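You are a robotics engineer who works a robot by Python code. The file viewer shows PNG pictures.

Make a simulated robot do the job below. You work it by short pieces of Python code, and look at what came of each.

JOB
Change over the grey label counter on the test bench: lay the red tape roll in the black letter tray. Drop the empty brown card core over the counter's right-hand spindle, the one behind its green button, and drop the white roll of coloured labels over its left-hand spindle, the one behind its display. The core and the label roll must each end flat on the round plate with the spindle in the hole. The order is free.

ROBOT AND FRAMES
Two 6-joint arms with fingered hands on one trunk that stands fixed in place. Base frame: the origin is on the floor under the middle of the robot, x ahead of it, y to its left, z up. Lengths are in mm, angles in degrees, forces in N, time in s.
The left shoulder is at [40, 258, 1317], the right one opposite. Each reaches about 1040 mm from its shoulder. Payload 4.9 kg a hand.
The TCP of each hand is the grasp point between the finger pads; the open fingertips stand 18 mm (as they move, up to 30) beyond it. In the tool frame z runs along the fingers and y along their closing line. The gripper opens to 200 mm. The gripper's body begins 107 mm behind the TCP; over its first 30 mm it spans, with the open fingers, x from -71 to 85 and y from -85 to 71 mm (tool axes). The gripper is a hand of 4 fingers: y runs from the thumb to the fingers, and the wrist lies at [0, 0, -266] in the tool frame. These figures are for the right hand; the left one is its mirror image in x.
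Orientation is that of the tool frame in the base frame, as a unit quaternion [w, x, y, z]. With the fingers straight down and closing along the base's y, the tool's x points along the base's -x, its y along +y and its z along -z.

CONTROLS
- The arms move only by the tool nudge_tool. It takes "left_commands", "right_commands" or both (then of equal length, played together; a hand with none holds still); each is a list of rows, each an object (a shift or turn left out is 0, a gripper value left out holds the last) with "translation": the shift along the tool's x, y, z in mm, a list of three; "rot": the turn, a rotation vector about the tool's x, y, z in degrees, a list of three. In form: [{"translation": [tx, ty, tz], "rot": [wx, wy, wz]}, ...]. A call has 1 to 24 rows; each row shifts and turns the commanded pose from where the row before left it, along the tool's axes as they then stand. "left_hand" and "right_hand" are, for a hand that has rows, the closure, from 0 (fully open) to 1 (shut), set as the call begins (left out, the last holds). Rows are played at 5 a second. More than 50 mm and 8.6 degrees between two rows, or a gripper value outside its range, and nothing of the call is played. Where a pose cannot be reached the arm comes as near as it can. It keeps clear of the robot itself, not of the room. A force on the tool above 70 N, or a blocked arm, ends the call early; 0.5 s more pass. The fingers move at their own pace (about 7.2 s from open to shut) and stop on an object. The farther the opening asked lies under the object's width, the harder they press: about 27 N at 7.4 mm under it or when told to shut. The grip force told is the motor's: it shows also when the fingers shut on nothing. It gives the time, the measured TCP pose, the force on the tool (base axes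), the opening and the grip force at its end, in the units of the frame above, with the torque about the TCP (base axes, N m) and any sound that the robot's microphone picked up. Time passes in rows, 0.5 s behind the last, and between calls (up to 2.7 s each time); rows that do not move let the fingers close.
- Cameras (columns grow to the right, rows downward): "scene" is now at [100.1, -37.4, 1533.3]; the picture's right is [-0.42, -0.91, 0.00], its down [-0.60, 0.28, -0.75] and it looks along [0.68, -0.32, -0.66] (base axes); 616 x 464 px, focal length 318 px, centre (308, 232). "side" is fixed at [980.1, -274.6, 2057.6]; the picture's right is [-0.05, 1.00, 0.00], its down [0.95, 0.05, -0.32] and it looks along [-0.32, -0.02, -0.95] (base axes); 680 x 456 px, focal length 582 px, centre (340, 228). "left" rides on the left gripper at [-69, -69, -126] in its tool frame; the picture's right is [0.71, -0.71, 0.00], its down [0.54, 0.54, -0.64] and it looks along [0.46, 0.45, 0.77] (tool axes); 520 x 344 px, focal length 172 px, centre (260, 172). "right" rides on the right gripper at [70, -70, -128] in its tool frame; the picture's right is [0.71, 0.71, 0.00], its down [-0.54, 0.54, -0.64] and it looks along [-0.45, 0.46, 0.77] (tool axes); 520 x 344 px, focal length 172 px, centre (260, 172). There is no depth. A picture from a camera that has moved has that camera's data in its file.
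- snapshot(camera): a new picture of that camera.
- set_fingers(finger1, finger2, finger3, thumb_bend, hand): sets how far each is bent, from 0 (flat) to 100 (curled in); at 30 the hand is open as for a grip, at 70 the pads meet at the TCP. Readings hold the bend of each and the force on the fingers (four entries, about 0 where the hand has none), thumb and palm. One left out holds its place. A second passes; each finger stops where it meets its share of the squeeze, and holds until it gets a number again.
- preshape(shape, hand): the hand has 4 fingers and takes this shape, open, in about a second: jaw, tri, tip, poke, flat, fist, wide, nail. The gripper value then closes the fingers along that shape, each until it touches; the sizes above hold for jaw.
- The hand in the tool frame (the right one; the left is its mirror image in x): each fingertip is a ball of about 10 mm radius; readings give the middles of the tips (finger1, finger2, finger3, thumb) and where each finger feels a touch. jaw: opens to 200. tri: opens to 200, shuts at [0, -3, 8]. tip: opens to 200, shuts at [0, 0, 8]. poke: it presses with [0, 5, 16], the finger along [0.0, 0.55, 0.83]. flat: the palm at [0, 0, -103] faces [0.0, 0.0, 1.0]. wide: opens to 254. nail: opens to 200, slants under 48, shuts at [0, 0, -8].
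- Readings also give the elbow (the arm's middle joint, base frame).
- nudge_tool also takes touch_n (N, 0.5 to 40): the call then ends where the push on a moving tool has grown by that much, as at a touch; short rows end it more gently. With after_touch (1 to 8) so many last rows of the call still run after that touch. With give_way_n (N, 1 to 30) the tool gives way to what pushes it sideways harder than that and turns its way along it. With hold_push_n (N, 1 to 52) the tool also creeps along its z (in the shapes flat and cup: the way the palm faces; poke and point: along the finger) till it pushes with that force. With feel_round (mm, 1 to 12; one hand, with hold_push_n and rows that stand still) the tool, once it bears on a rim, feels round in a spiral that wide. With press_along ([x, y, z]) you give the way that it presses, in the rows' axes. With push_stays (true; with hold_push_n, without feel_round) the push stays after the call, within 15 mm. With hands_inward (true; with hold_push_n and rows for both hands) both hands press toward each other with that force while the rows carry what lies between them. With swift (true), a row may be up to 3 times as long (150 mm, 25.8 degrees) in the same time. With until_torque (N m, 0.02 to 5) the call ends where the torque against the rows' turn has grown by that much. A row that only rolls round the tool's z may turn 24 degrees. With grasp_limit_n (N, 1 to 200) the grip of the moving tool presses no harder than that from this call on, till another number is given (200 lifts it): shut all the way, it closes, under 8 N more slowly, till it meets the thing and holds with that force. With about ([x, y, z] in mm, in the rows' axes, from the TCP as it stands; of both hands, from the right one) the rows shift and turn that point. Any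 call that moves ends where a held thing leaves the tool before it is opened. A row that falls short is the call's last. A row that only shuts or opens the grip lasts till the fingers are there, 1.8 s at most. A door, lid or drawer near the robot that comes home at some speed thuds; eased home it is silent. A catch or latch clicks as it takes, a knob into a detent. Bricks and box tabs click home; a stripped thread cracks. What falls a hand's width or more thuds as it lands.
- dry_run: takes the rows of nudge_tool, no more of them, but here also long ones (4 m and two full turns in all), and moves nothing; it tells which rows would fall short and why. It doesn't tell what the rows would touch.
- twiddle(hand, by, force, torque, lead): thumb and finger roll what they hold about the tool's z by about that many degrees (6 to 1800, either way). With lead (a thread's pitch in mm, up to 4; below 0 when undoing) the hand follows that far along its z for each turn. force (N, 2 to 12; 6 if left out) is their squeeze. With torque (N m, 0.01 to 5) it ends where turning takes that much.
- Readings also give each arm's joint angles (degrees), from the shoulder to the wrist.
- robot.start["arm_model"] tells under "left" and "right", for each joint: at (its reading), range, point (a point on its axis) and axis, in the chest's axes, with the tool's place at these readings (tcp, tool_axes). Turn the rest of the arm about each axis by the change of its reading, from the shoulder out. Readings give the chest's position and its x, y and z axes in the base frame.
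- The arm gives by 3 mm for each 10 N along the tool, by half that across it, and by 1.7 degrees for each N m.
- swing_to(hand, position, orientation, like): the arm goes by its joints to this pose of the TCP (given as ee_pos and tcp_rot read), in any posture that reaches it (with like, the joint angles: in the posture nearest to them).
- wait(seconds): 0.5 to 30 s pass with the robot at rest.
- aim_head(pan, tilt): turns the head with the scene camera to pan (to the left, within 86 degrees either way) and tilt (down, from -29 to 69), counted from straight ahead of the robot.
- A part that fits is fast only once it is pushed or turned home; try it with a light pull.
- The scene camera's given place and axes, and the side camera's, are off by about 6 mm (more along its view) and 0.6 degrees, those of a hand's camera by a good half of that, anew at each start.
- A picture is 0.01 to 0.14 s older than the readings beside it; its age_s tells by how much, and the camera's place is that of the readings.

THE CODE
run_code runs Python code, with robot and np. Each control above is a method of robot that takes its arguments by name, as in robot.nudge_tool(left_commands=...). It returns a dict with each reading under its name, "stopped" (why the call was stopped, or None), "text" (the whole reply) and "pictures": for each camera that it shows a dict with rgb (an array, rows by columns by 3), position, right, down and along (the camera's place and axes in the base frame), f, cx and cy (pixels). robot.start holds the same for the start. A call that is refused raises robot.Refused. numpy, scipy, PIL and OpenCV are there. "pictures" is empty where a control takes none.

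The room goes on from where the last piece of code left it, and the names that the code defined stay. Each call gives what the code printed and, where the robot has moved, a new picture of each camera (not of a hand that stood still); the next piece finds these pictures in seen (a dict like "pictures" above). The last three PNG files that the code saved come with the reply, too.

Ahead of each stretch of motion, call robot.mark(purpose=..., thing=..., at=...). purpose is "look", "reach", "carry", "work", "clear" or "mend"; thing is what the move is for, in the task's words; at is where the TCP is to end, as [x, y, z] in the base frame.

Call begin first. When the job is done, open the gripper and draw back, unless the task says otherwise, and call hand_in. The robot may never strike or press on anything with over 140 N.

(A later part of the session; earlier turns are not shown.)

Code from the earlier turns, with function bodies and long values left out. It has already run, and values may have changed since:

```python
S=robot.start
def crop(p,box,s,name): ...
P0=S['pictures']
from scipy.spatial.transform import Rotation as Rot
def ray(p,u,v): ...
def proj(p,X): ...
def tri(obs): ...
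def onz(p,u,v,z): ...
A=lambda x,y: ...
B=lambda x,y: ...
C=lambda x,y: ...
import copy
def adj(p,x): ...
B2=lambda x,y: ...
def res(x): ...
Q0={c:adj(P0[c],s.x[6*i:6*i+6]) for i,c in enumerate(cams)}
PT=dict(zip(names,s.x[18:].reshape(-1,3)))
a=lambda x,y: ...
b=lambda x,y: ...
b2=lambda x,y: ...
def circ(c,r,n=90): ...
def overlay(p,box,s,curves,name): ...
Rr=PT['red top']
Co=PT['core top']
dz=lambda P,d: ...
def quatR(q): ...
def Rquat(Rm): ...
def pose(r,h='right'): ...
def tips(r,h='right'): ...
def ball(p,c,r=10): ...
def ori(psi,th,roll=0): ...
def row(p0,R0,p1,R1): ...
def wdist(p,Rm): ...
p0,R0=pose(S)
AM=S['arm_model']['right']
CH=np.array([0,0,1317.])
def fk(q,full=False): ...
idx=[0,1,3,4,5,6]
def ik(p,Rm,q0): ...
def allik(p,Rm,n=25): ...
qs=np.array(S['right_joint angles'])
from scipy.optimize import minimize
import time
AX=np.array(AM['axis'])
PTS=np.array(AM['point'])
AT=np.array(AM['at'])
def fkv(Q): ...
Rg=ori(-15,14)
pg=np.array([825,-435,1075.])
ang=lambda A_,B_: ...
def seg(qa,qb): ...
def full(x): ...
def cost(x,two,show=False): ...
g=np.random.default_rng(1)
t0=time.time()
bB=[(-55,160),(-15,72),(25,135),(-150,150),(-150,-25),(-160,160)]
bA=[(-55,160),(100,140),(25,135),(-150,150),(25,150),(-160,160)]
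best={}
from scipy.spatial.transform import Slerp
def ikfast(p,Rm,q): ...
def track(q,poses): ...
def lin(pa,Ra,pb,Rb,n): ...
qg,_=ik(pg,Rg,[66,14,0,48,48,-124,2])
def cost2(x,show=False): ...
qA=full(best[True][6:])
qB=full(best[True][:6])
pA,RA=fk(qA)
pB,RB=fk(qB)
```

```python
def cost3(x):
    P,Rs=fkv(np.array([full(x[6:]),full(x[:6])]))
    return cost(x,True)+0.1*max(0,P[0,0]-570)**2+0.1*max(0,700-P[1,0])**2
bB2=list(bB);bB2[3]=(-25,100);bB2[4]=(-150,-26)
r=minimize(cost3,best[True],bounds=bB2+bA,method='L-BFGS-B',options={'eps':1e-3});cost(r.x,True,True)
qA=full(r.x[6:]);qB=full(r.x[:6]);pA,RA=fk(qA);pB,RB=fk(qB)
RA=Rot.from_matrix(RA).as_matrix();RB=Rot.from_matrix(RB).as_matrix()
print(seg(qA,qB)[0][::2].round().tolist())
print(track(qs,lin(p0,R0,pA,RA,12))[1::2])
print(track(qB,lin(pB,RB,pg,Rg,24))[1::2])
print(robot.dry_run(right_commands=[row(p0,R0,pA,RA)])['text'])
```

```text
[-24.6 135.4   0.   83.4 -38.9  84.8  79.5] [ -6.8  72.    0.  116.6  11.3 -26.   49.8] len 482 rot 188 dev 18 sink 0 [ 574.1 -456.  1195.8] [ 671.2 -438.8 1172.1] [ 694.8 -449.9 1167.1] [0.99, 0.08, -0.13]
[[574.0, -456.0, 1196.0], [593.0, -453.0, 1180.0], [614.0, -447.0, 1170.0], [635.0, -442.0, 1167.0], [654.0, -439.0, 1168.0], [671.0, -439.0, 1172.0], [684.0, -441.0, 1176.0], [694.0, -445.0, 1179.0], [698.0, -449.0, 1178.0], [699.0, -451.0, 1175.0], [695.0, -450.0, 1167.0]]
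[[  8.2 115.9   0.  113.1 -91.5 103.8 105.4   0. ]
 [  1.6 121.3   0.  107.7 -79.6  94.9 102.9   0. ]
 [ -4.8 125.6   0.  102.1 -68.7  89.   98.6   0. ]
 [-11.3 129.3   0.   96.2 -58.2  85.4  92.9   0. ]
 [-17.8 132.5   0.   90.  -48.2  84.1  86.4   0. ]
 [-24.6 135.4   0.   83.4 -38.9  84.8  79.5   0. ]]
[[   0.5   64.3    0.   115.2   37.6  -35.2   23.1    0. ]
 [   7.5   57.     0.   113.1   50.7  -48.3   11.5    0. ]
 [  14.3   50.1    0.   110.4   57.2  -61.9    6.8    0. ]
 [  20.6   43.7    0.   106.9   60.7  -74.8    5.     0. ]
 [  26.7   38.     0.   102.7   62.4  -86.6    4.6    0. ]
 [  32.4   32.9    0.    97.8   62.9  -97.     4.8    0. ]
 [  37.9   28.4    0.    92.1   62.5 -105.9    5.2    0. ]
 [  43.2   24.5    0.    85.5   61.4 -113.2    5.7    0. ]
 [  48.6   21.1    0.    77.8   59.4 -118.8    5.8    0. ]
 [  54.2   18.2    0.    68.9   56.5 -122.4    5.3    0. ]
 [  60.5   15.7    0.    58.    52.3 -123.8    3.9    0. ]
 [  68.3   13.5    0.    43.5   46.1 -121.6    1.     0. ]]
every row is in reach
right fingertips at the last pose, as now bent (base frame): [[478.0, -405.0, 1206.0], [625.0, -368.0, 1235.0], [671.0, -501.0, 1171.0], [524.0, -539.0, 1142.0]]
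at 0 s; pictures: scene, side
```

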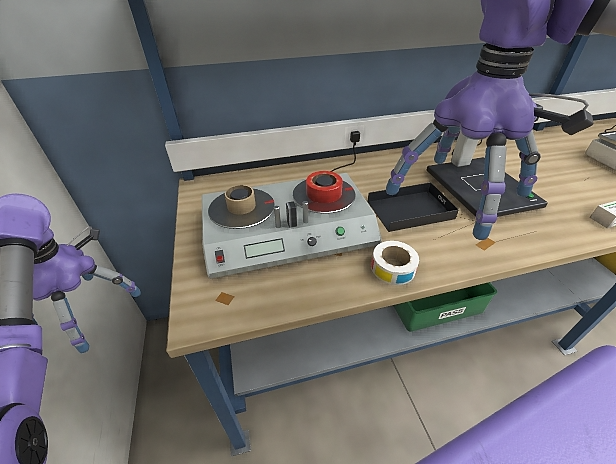

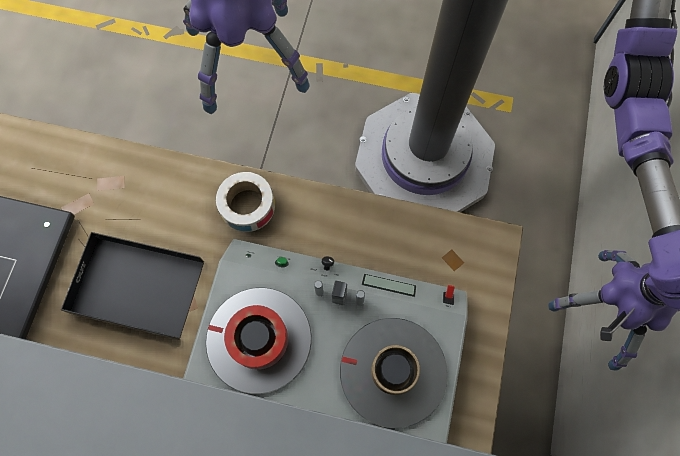

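```python
last=S;LOG=[]
def rep(r,t=False):
    global last;last=r;LOG.append(r)
    p,Rm=pose(r)
    print('t',r['t'],'stop',r['stopped'],'p',p,'z',Rm[:,2].round(3).tolist(),'F',r['right_ft_force'],'T',r['right_wrist_torque'],'gap',r['right_finger_gap'],'gf',r['right_finger_force'],'ff',r['right_finger forces'],'q',r['right_joint angles'],'tips',r['right_fingertips'])
    ex=[k for k in r if k not in S]
    for k in ex:print('   ',k,r[k])
    return r
def rows_of(pa,Ra,poses):
    out=[]
    for p,Rm in poses:out.append(row(pa,Ra,p,Rm));pa,Ra=np.array(p,float),Rm
    return out
def ease(n,a=True,b=True):
    w=np.ones(n)
    if n>=4:
        if a:w[0]=.4;w[1]=.8
        if b:w[-1]=.4;w[-2]=min(w[-2],.8)
    return np.cumsum(w)/w.sum()
def bez(ctrl,Ra,Rb,n,a=True,b=True,rr=(0,1)):
    from math import comb
    ctrl=np.array(ctrl,float);m=len(ctrl)-1;t=np.linspace(0,1,400)
    P=sum(comb(m,i)*((t**i)*(1-t)**(m-i))[:,None]*ctrl[i] for i in range(m+1))
    Ln=np.r_[0,np.cumsum(np.linalg.norm(np.diff(P,axis=0),axis=1))]+1e-9*t;Ln/=Ln[-1]
    sl=Slerp([0,1],Rot.from_matrix([Ra,Rb]))
    return [(np.array([np.interp(s_,Ln,P[:,k]) for k in range(3)]),sl(float(np.clip((s_-rr[0])/(rr[1]-rr[0]),0,1))).as_matrix()) for s_ in ease(n,a,b)]
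def go(poses,start=None,**kw):
    pa,Ra=start if start is not None else pose(last)
    return rep(robot.nudge_tool(right_commands=rows_of(pa,Ra,poses),**kw))
def dry(poses,start=None):
    pa,Ra=start if start is not None else pose(last)
    t=robot.dry_run(right_commands=rows_of(pa,Ra,poses))['text'];print(t);return 'every row is in reach' in t
robot.mark(purpose='reach',thing='red tape roll',at=[838,-437,986])
go(bez([p0,pA],R0,RA,8),right_hand=0.27)
if not last['stopped']:
    rep(robot.swing_to(hand='right',position=[float(v) for v in pB],orientation=Rquat(RB),like=[float(v) for v in qB]))
    pc,Rc=pose(last)
    path=bez([pc,[790,-440,1150],pg],Rc,Rg,16)
    if not last['stopped'] and dry(path): go(path)
```

```text
t 2.0 stop None p [ 574.4 -457.2 1197. ] z [0.057, 0.451, -0.891] F [-0.4, -0.2, 0.6] T [-0.03, 0.03, -0.03] gap 145.1 gf 0.2 ff [0.0, 0.1, 0.0, 0.0, 0.0, 0.0] q [-24.8, 135.5, 0.0, 83.0, -38.6, 85.0, 79.1] tips [[82.9, 0.1, 8.4], [0.3, 82.8, 7.9], [-82.0, -0.6, 7.8], [-0.5, -82.2, 7.9]]
    right joints allow a turn about the tool's z of [90.0, -250.0]
t 6.1 stop None p [ 694.3 -448.8 1167.4] z [0.989, 0.078, -0.124] F [0.0, 0.2, -0.5] T [0.02, 0.01, 0.0] gap 145.2 gf 0.0 ff [0.0, 0.0, 0.1, 0.0, 0.1, 0.0] q [-6.9, 72.1, 0.0, 116.7, 10.8, -26.1, 50.2] tips [[82.9, 0.1, 8.4], [0.3, 82.8, 7.9], [-82.0, -0.6, 7.8], [-0.5, -82.2, 7.9]]
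every row is in reach
right fingertips at the last pose, as now bent (base frame): [[787.0, -364.0, 1054.0], [897.0, -394.0, 1081.0], [867.0, -506.0, 1080.0], [758.0, -477.0, 1053.0]]
t 9.7 stop None p [ 824.9 -434.9 1073.7] z [0.228, -0.049, -0.972] F [-0.7, 0.4, 0.1] T [-0.01, -0.02, -0.03] gap 145.2 gf 0.0 ff [0.1, 0.1, 0.1, 0.0, 0.0, 0.0] q [68.9, 13.7, 0.0, 42.2, 46.6, -121.4, 0.7] tips [[82.9, 0.1, 8.4], [0.3, 82.8, 7.9], [-82.0, -0.6, 7.8], [-0.5, -82.2, 7.9]]
    right joints allow a turn about the tool's z of [170.0, -170.0]
at 10 s; pictures: scene, right, side
```

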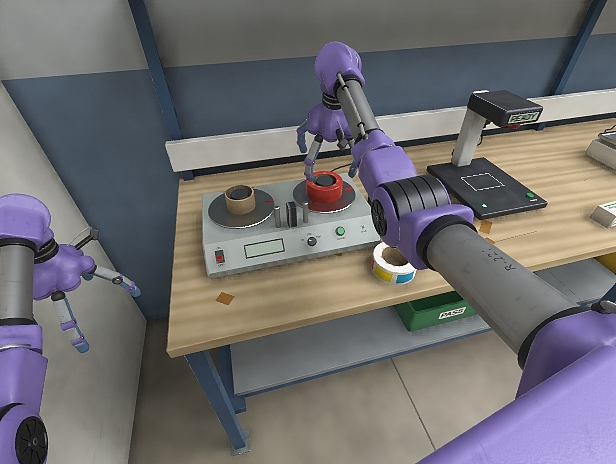

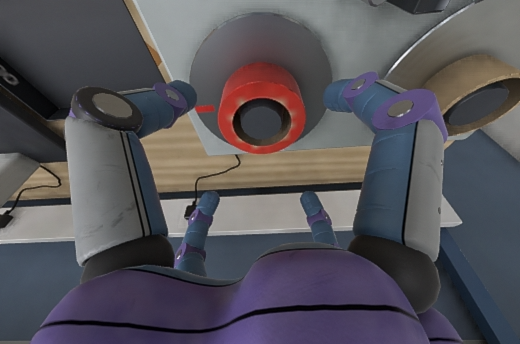

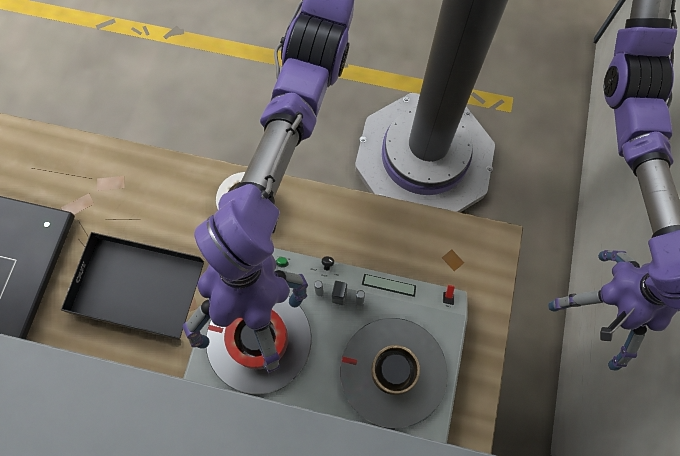

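```python
P1=copy.deepcopy(seen);r1=last
print({a:b for a,b in P1['right'].items() if a!='rgb'}, list(last['pictures']))
cur=[circ(Rr,56.5),circ(Rr,37),circ(dz(Rr,-45),56.5),circ(PT['spindleR'],26),circ(PT['spindleL'],26),circ(Co,42.5),circ(dz(Co,-47),42.5),circ(dz(PT['spindleR'],-47),99),circ(dz(PT['spindleL'],-47),99)]
overlay(P1['right'],(150,0,520,230),4,cur+[ball(P1['right'],t) for t in tips(last)]+[PT['markR']],'a.png')
crop(P1['right'],(180,0,340,165),7,'b.png');
crop(P1['right'],(370,0,520,165),7,'c.png');
```

```text
{'position': array([ 702.5, -403.4, 1175.7]), 'right': array([0.3, 1. , 0. ]), 'down': array([ 0.6, -0.2,  0.8]), 'along': array([ 0.8, -0.2, -0.6]), 'f': 172.5, 'cx': 260.0, 'cy': 172.0, 'age_s': 0.037} []
at 10 s; pictures: a.png, b.png, c.png
```

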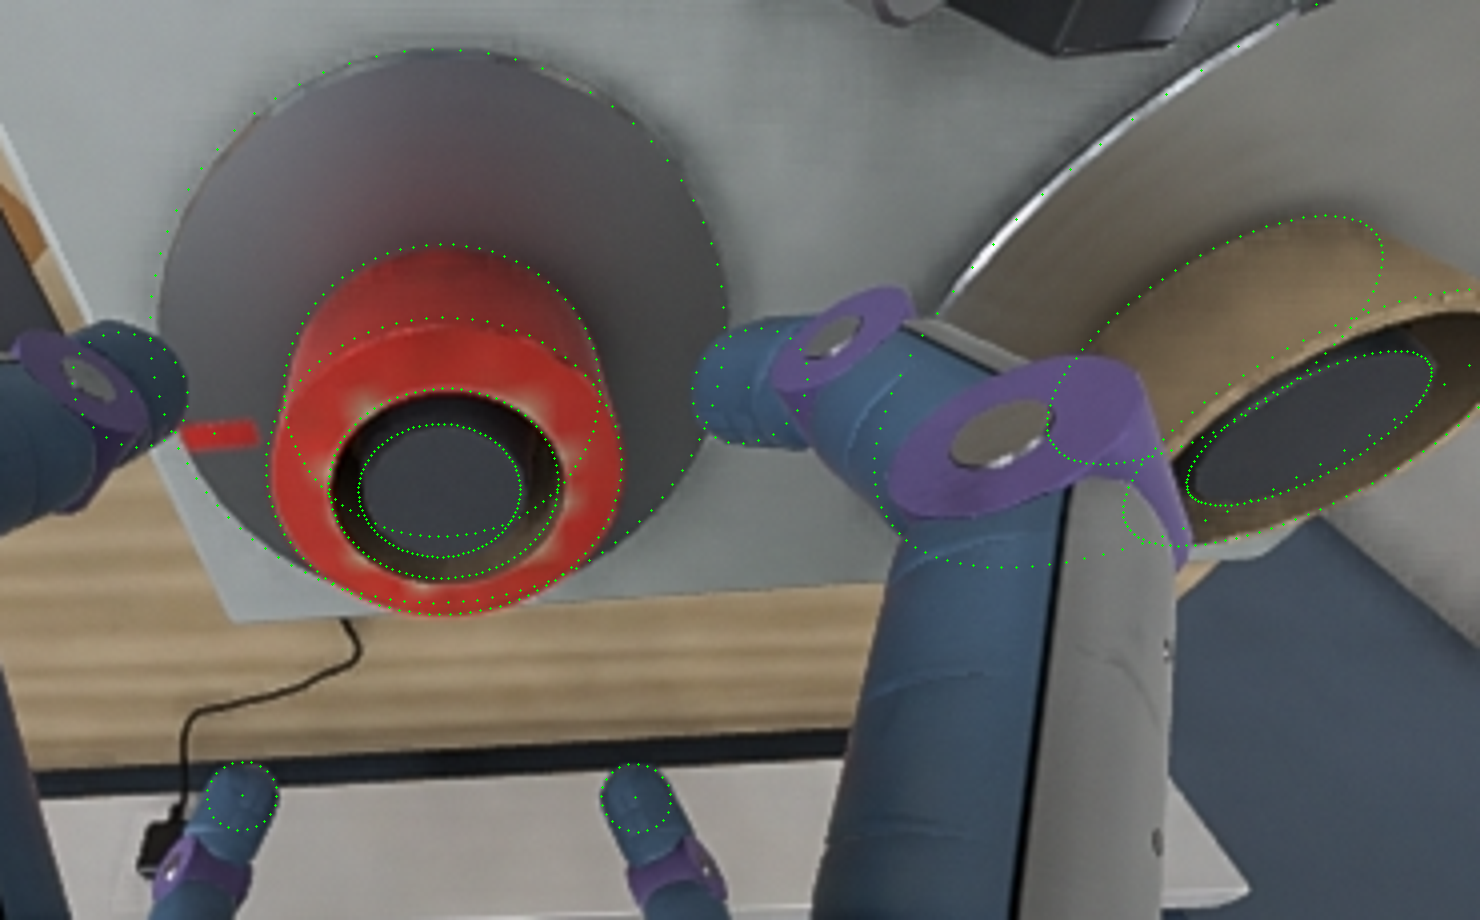

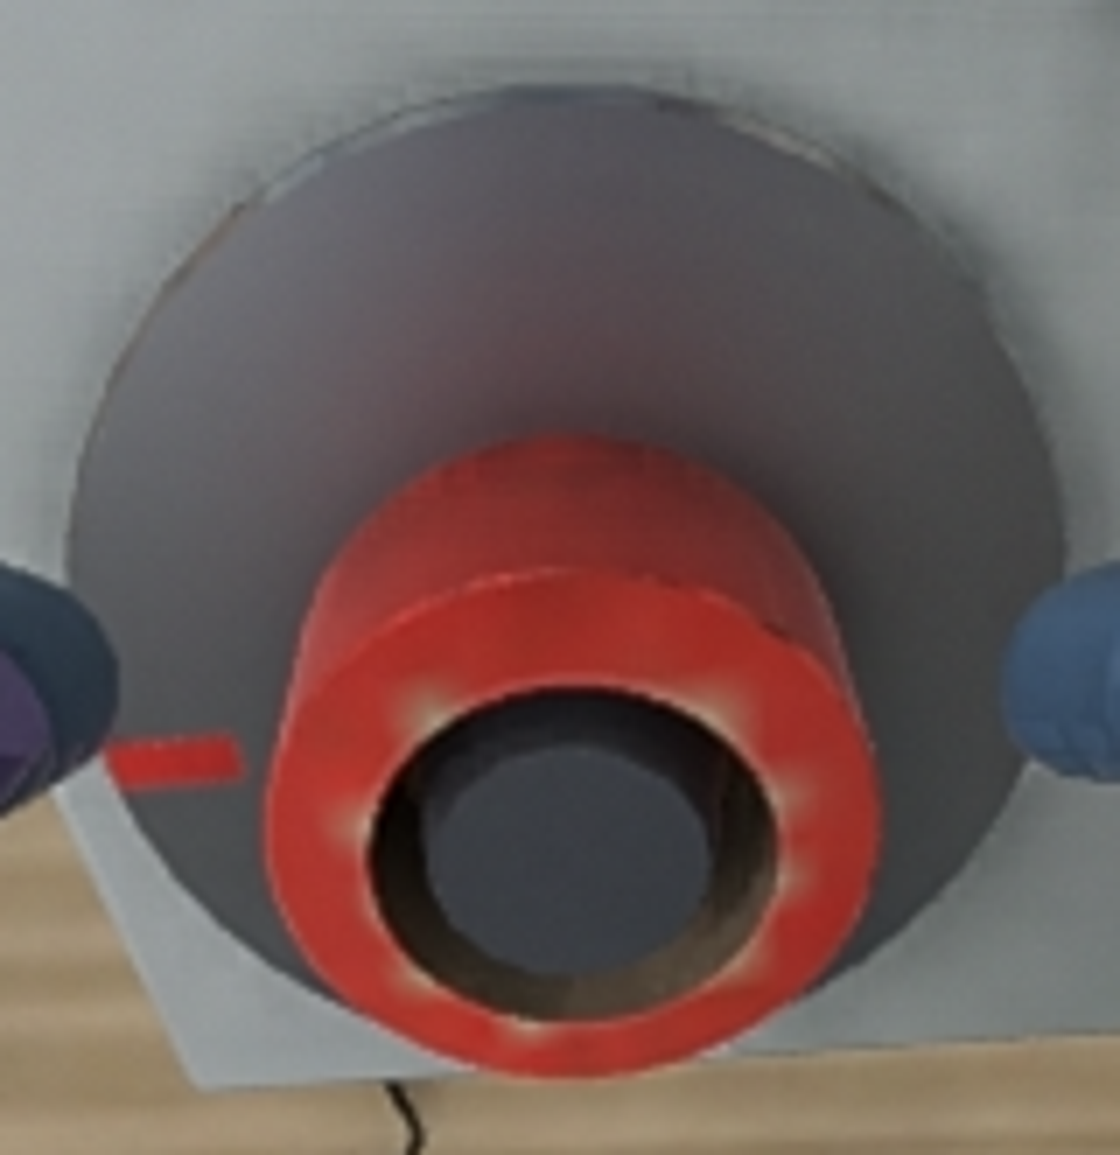

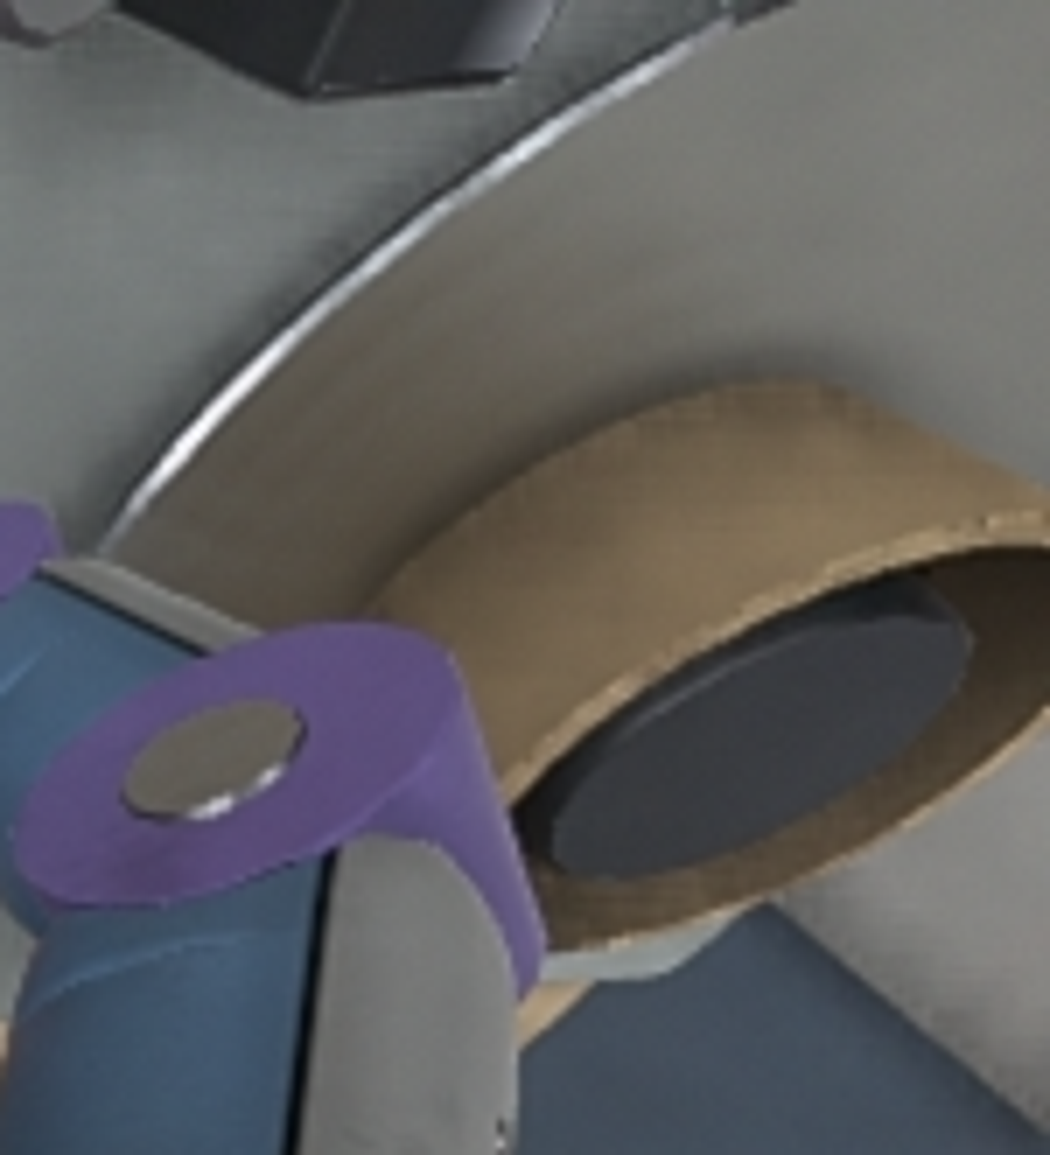

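```python
pc,Rc=pose(last)
for nm,u,v in [('DIP',150+832/4,338/4),('PIP',150+1003/4,432/4)]:
    o_,d_=ray(P1['right'],u,v);o_=Rc.T@(o_-pc);d_=Rc.T@d_;print(nm,o_+d_*(-12-o_[1])/d_[1])
def tcp(c,Rm):return np.array(c,float)-8*Rm[:,2]
R_red=ori(-14,15);p_red=tcp([842.5,-437,974],R_red)
R_tray=ori(-15,16.5);p_tray=tcp([739,-688,890],R_tray)
print(wdist(p_red,R_red),wdist(p_tray,R_tray))
ok=dry([(p_red,R_red),(dz(p_red,75),R_red),(dz(p_tray,150),R_tray),(p_tray,R_tray)])
if ok:
    robot.mark(purpose='reach',thing='red tape roll',at=p_red.tolist())
    go(bez([pc,dz(p_red,60),dz(p_red,40),p_red],Rc,R_red,8),right_hand=0.345)
```

```text
DIP [ 92.3 -12.  -19.6]
PIP [ 92.8 -12.  -58.4]
755.3798988566374 764.2361332848387
every row is in reach
right fingertips at the last pose, as now bent (base frame): [[701.0, -618.0, 875.0], [810.0, -647.0, 908.0], [779.0, -759.0, 908.0], [672.0, -731.0, 875.0]]
t 11.8 stop None p [ 840.7 -436.4  983.3] z [0.252, -0.065, -0.965] F [0.6, 0.4, 0.3] T [0.0, 0.04, 0.04] gap 130.2 gf 0.1 ff [0.1, 0.1, 0.1, 0.0, 0.1, 0.1] q [65.5, 13.0, 0.0, 35.0, 37.0, -103.8, -9.3] tips [[75.1, 0.4, 7.8], [-0.1, 75.0, 8.1], [-74.8, 0.0, 7.8], [0.2, -76.3, 7.8]]
    right joints allow a turn about the tool's z of [180.0, -160.0]
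at 12 s; pictures: scene, right, side
```

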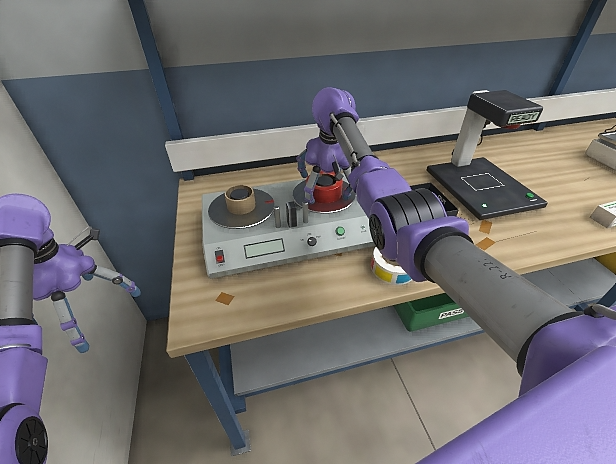

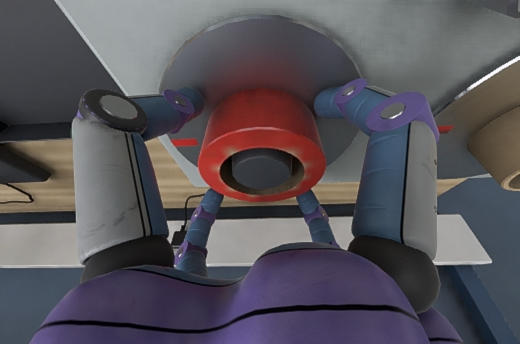

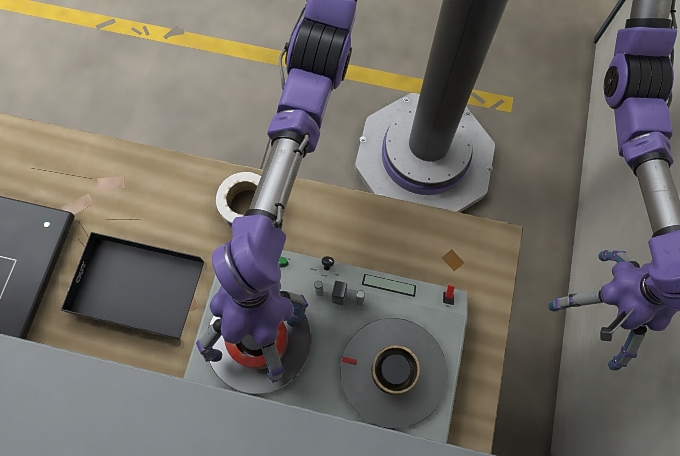

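```python
P2=copy.deepcopy(seen)
# tool pose from the hand camera's data (settled)
def camR(p):return np.c_[p['right'],p['down'],p['along']]
Rtc=R0.T@camR(P0['right']);ptc=R0.T@(P0['right']['position']-p0)
def toolpose(p):
    Rm=Rot.from_matrix(camR(p)@Rtc.T).as_matrix();return p['position']-Rm@ptc,Rm
print(ptc,toolpose(P2['right'])[0],p_red,toolpose(P1['right'])[0],pg,tips(last))
Rr=np.array([842.5,-437,992.])
cur=[circ(Rr,55.5),circ(Rr,37.5),circ(dz(Rr,-44.5),55.5),circ(PT['spindleR'],26),circ(Co,42.5),circ(dz(Co,-47),42.5),circ(dz(PT['spindleR'],-46),98),circ(dz(PT['spindleL'],-46),98)]
overlay(P2['right'],(140,0,520,230),4,cur+[ball(P2['right'],t) for t in tips(last)]+[PT['markR']],'a.png');
```

```text
[  70.   -71.  -127.8] [ 842.3 -436.   983.3] [ 840.5 -436.5  981.7] [ 825.3 -433.7 1074.4] [ 825. -435. 1075.] [[ 806.1 -372.8  961.9]
 [ 905.3 -397.9  989.2]
 [ 879.4 -500.5  989.7]
 [ 779.  -476.5  961.8]]
at 12 s; pictures: a.png
```

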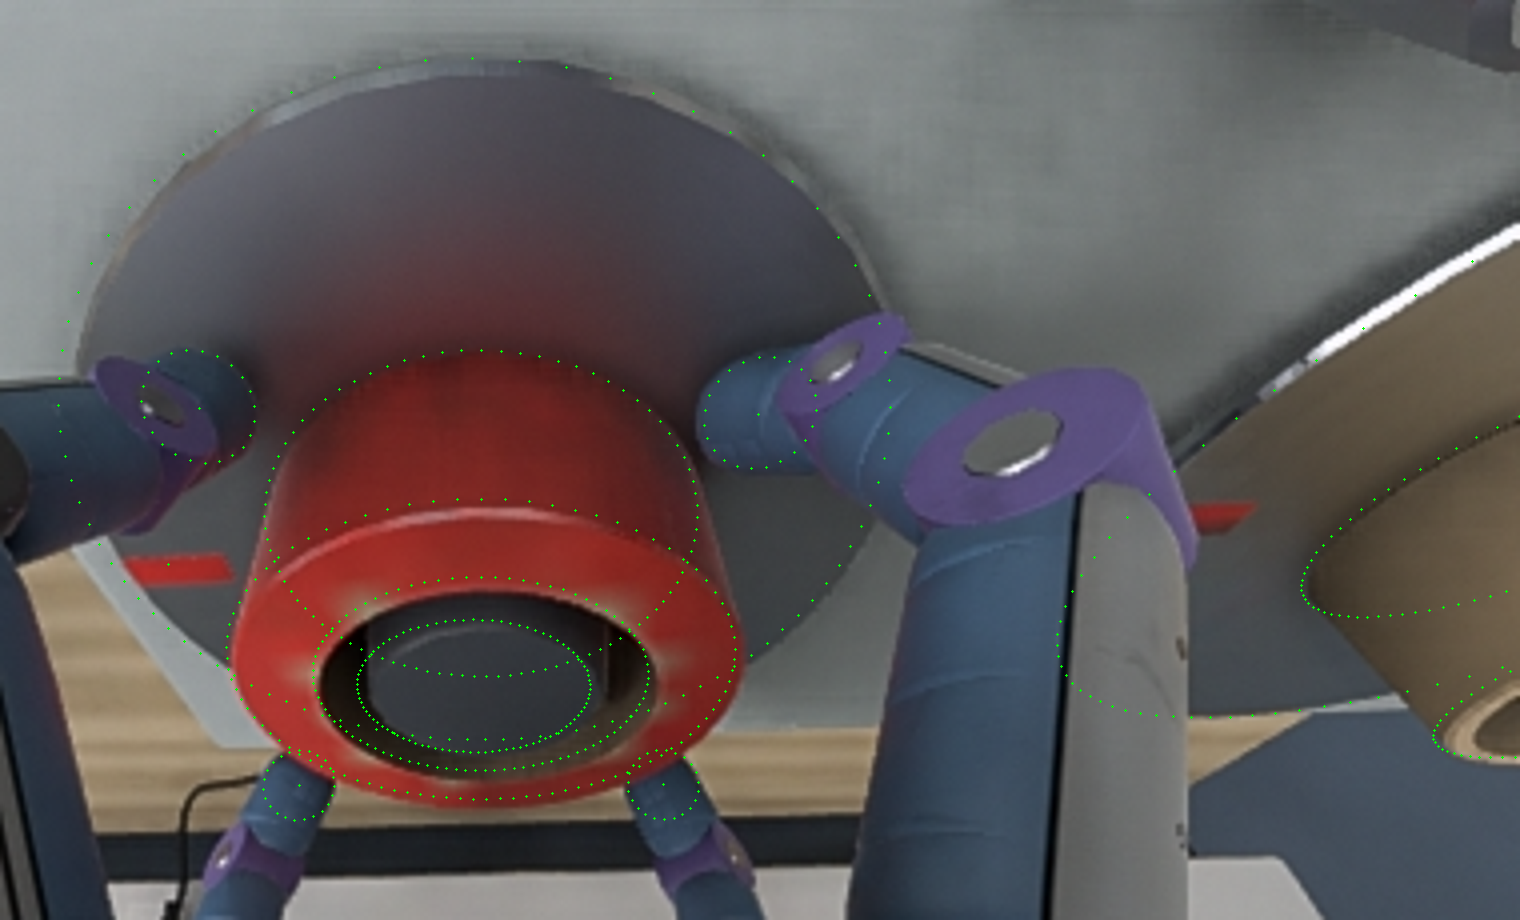

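```python
rep(robot.nudge_tool(right_commands=[{}],right_hand=0.52,grasp_limit_n=15))
print(tips(last))
```

```text
t 12.7 stop None p [ 840.1 -436.2  982. ] z [0.251, -0.067, -0.966] F [0.1, 0.9, -0.5] T [0.0, 0.07, -0.02] gap 107.9 gf 15.3 ff [11.3, 11.4, 11.4, 0.0, 10.6, 0.0] q [65.6, 13.0, 0.0, 34.8, 36.9, -103.7, -9.3] tips [[64.5, 0.5, 7.9], [0.7, 63.8, 8.3], [-63.1, 0.1, 7.5], [-0.1, -63.8, 8.1]]
    left_mean force [-0.16, 0.34, -0.21]
    right_mean force [-0.15, 0.1, 0.26]
    right_touch [[56.8, -0.4, 9.2], [0.8, 55.7, 6.0], [-56.0, 1.3, 7.3], [-1.1, -57.1, 8.8]]
    right joints allow a turn about the tool's z of [180.0, -160.0]
[[ 810.8 -381.6  962.4]
 [ 895.  -402.9  985.4]
 [ 873.1 -490.3  986.6]
 [ 789.  -470.1  962.7]]
at 13 s; pictures: scene, right, side
```

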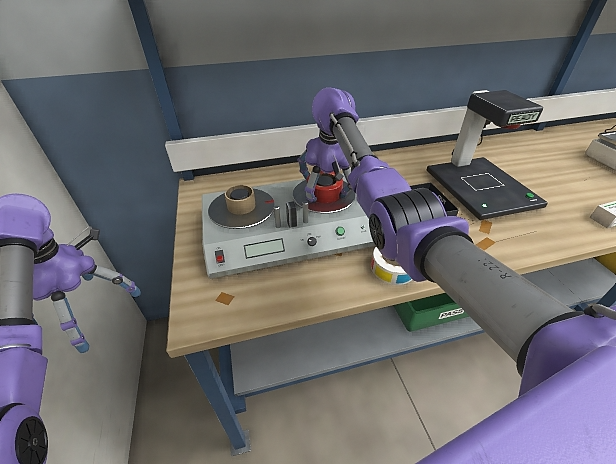

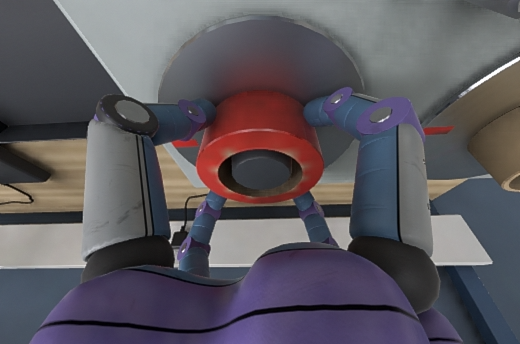

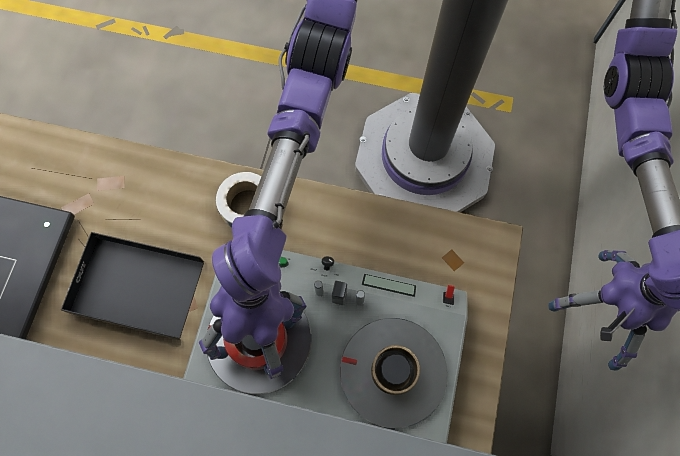

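```python
P3=copy.deepcopy(seen)
robot.mark(purpose='carry',thing='red tape roll',at=p_tray.tolist())
path=[(dz(p_red,h),R_red) for h in (5,14,27,43,62)]
p_over=dz(p_tray,45)
path+=bez([dz(p_red,62),dz(p_red,110),dz(p_tray,215),dz(p_tray,120),p_over],R_red,R_tray,13,a=False)
print(np.array([p for p,_ in path]).round().tolist())
if dry(path,(p_red,R_red)): go(path,(p_red,R_red))
```

```text
[[840.0, -436.0, 987.0], [840.0, -436.0, 996.0], [840.0, -436.0, 1009.0], [840.0, -436.0, 1025.0], [840.0, -436.0, 1044.0], [833.0, -455.0, 1064.0], [822.0, -482.0, 1073.0], [811.0, -509.0, 1078.0], [799.0, -537.0, 1079.0], [788.0, -564.0, 1078.0], [776.0, -592.0, 1074.0], [765.0, -618.0, 1065.0], [755.0, -643.0, 1052.0], [746.0, -665.0, 1033.0], [740.0, -679.0, 1008.0], [737.0, -686.0, 979.0], [737.0, -687.0, 955.0], [737.0, -687.0, 943.0]]
every row is in reach
right fingertips at the last pose, as now bent (base frame): [[710.0, -634.0, 923.0], [793.0, -657.0, 949.0], [770.0, -743.0, 950.0], [686.0, -721.0, 924.0]]
t 16.8 stop None p [ 737.  -688.6  943.5] z [0.276, -0.077, -0.958] F [-0.1, 0.2, -0.8] T [-0.04, -0.05, -0.04] gap 106.8 gf 14.6 ff [11.4, 10.1, 10.2, 0.0, 11.3, 0.1] q [57.9, 34.7, 0.0, 34.7, 50.9, -97.0, -28.9] tips [[63.0, -0.4, 8.1], [0.4, 62.0, 7.1], [-61.9, -0.4, 8.1], [0.1, -62.6, 8.9]]
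    right_touch [[55.6, -1.1, 7.7], [0.6, 55.9, 7.1], [-54.4, 0.1, 7.7], [-0.5, -57.1, 9.3]]
    right joints allow a turn about the tool's z of [200.0, -140.0]
at 17 s; pictures: scene, right, side
```

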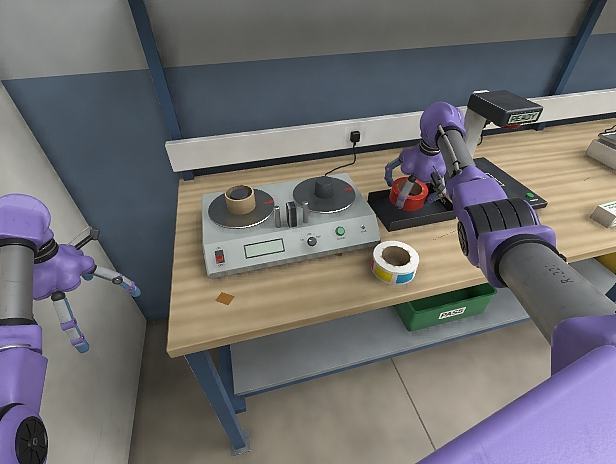

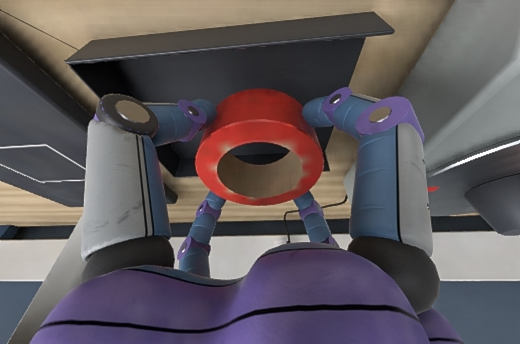

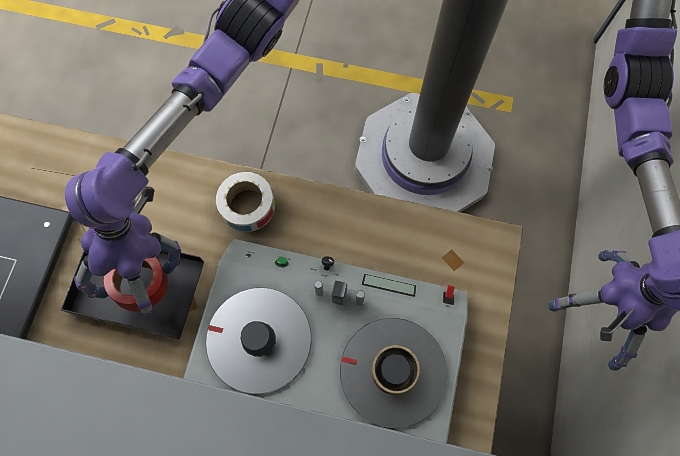

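```python
P4=copy.deepcopy(seen)
def fix(P,c):
    q=dict(Q0[c]);q['rgb']=P[c]['rgb'];return q
tr=np.array([[672.4,-581.1,899],[630.6,-812.9,899],[794.7,-845.6,899],[838,-610,899]])
ln=lambda a_,b_,n=40:np.linspace(a_,b_,n)
cur=[ln(tr[i],tr[i+1]) for i in range(3)]+[ln(dz(tr[0],-36),dz(tr[3],-36))]
overlay(P4['right'],(0,0,520,260),3,cur+[circ(PT['spindleR'],26),circ(dz(PT['spindleR'],-45),30)],'a.png')
print(tri([(P4['right'],376,12.5),b2(800,507)]),tri([(P4['right'],66,61),b2(366,408)]),tri([(P4['right'],395,31),b2(816,526)]))
cur=[circ(PT['spindleR'],26),circ(dz(PT['spindleR'],-45),30)]
overlay(fix(P4,'side'),(200,280,320,400),8,cur,'b.png');overlay(fix(P4,'scene'),(285,160,365,220),12,cur,'c.png');
```

```text
(array([ 668.5, -587. ,  879.6]), [array([ 2.4, -2.9]), array([-0.6,  0.5])]) (array([ 632.1, -811.7,  902.3]), [array([-3.6, -1. ]), array([0.4, 0.7])]) (array([ 680.2, -575. ,  887.9]), [array([ 1.9, -2. ]), array([-0.5,  0.4])])
at 17 s; pictures: a.png, b.png, c.png
```

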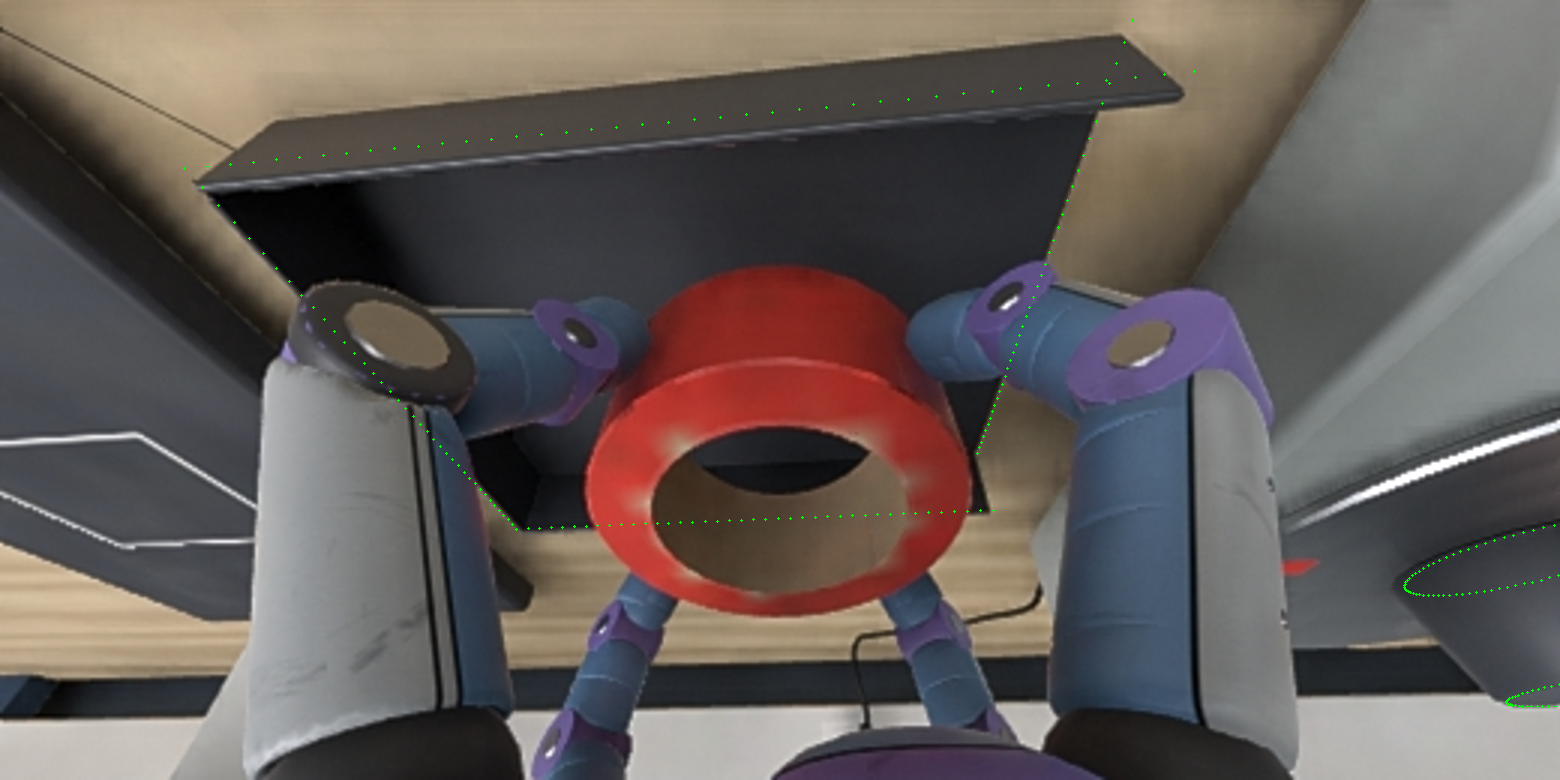

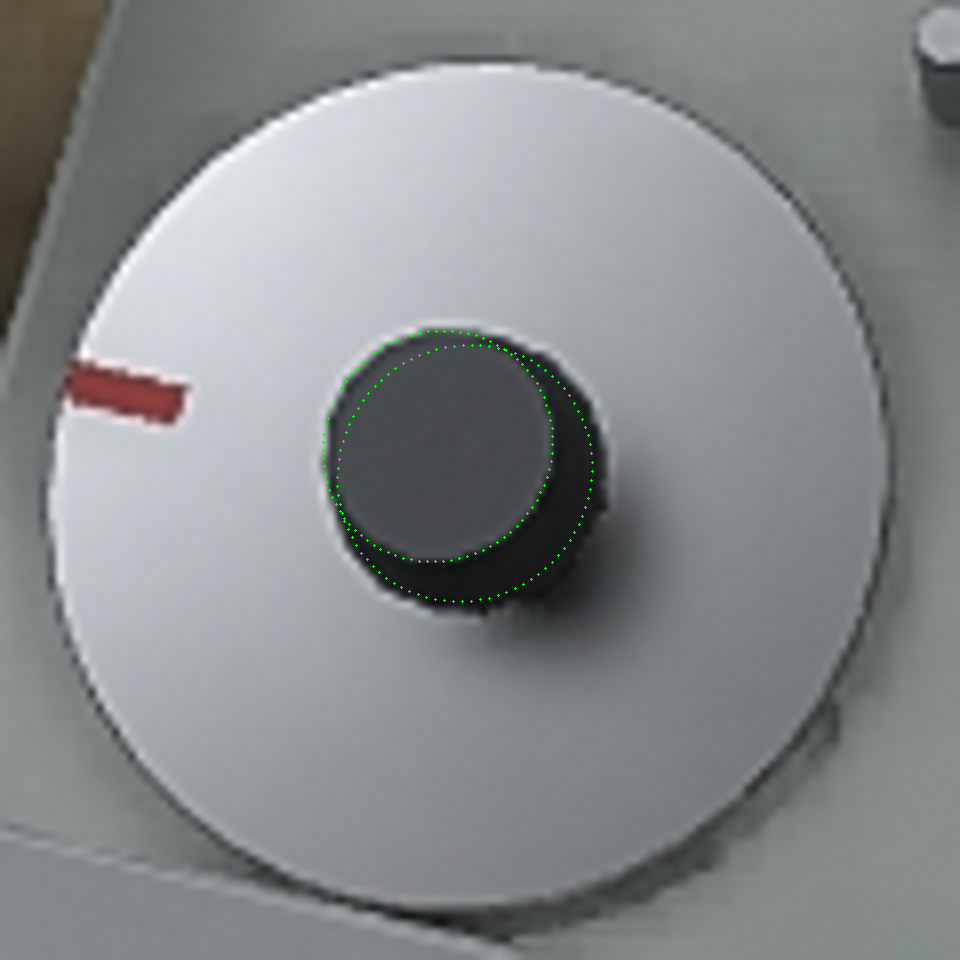

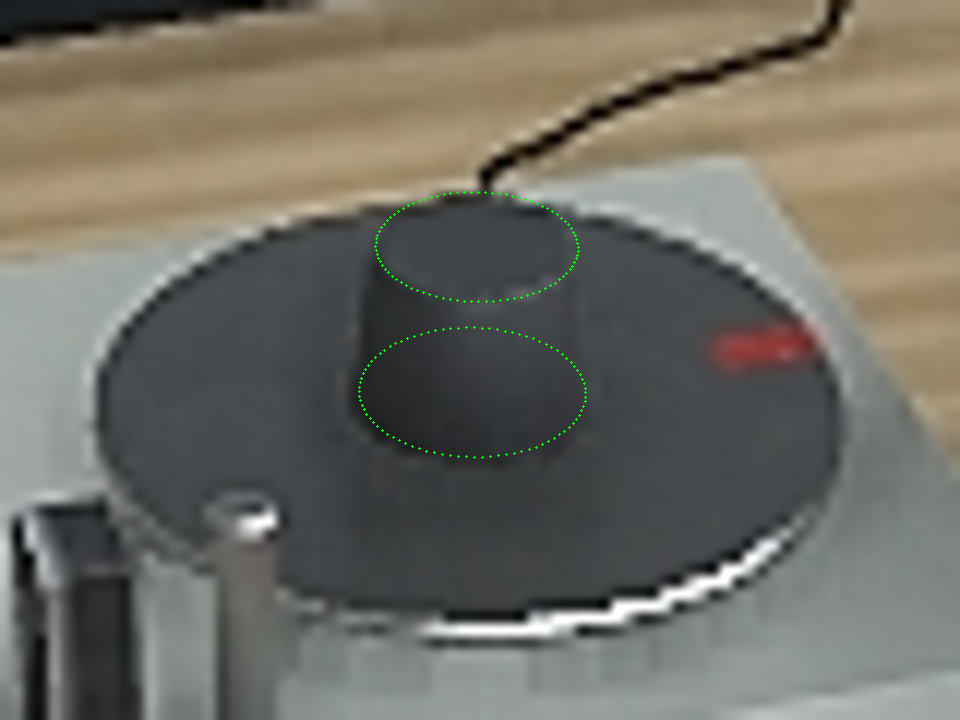

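```python
R_t2=ori(-13,17.3);p_t2=tcp([750.5,-680,887],R_t2);print(wdist(p_t2,R_t2))
robot.mark(purpose='carry',thing='red tape roll',at=p_t2.tolist())
path=bez([p_over,dz(p_t2,30),dz(p_t2,16)],R_tray,R_t2,6,a=False,b=False)+[(dz(p_t2,h),R_t2) for h in (12,9,6,4,2,0,-2,-4)]
if dry(path,(p_over,R_tray)): go(path,(p_over,R_tray),touch_n=3.5)
```

```text
767.8042141863021
every row is in reach
right fingertips at the last pose, as now bent (base frame): [[720.0, -629.0, 871.0], [802.0, -648.0, 899.0], [783.0, -733.0, 898.0], [700.0, -715.0, 871.0]]
t 19.6 stop stopped in row 10 (right hand): the force on the tool changed by as much as was asked; the commanded pose now lies on the row's line, as far along as the tool got p [ 749.7 -680.3  905.4] z [0.293, -0.074, -0.953] F [0.7, -0.7, -1.4] T [0.01, 0.08, 0.0] gap 106.7 gf 15.2 ff [12.2, 9.5, 10.4, 0.1, 11.8, 0.0] q [59.8, 32.8, 0.0, 26.6, 46.0, -87.3, -36.2] tips [[63.0, -0.4, 8.1], [0.0, 61.7, 7.3], [-61.9, -0.4, 8.1], [0.1, -62.6, 8.9]]
    right_touch [[56.3, -0.9, 8.0], [-0.1, 54.3, 7.2], [-54.9, 0.3, 7.0], [-0.3, -56.2, 7.8]]
    right joints allow a turn about the tool's z of [210.0, -130.0]
    stopped in row 10 (right hand) the force on the tool changed by as much as was asked; the commanded pose now lies on the row's line, as far along as the tool got
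at 20 s; pictures: scene, right, side
```

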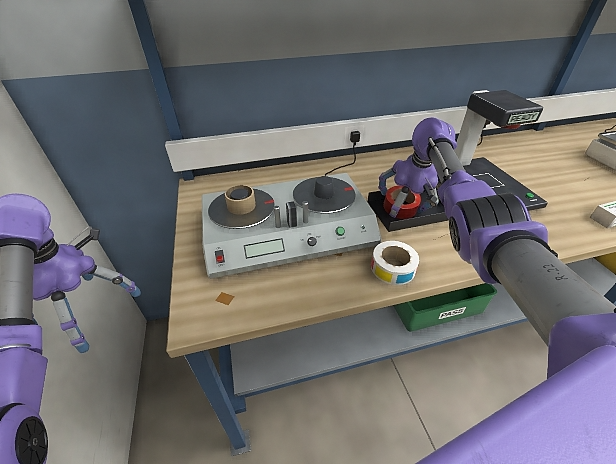

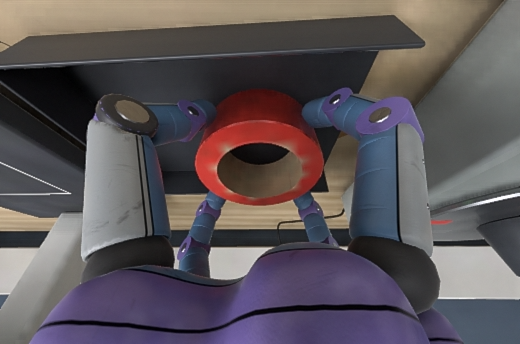

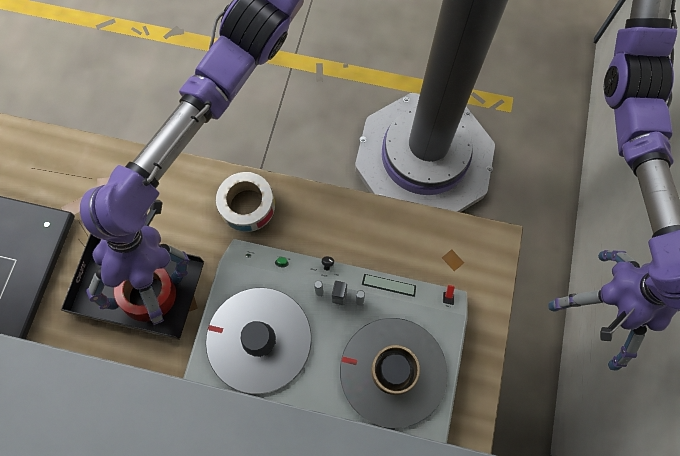

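```python
P5=copy.deepcopy(seen)
c_=lambda x,y:(Q0['right'],150+x/5,80+y/5)
print(toolpose(P5['right'])[0])
print('nearL bot',tri([(P4['right'],1120/3,35/3),(P5['right'],395,15.3),a(997,408),c_(260,355)]))
print('nearL top',tri([(P4['right'],1184/3,92/3),(P5['right'],425,43),a(1003,363),c_(243,385)]))
print('nearR bot',tri([(P4['right'],275/3,121/3),(P5['right'],27,38),a(1331,338)]))
crop(P5['right'],(0,0,520,260),3,'a.png');crop(P5['scene'],(350,160,470,240),10,'b.png');
```

```text
[ 751.5 -680.7  906.1]
nearL bot (array([ 674.1, -582.1,  861.8]), [array([ 1.4, -2. ]), array([-1.2, -3.2]), array([-0.8, -0.3]), array([-0.5,  0.1])])
nearL top (array([ 674.8, -581.9,  898.1]), [array([ 0.1, -2.2]), array([-0.9, -3.3]), array([-0.3, -0.3]), array([-0. ,  0.5])])
nearR bot (array([ 633.8, -819.1,  860. ]), [array([-2.7,  1.2]), array([-3.5, -0. ]), array([-1. ,  0.7])])
at 20 s; pictures: a.png, b.png
```

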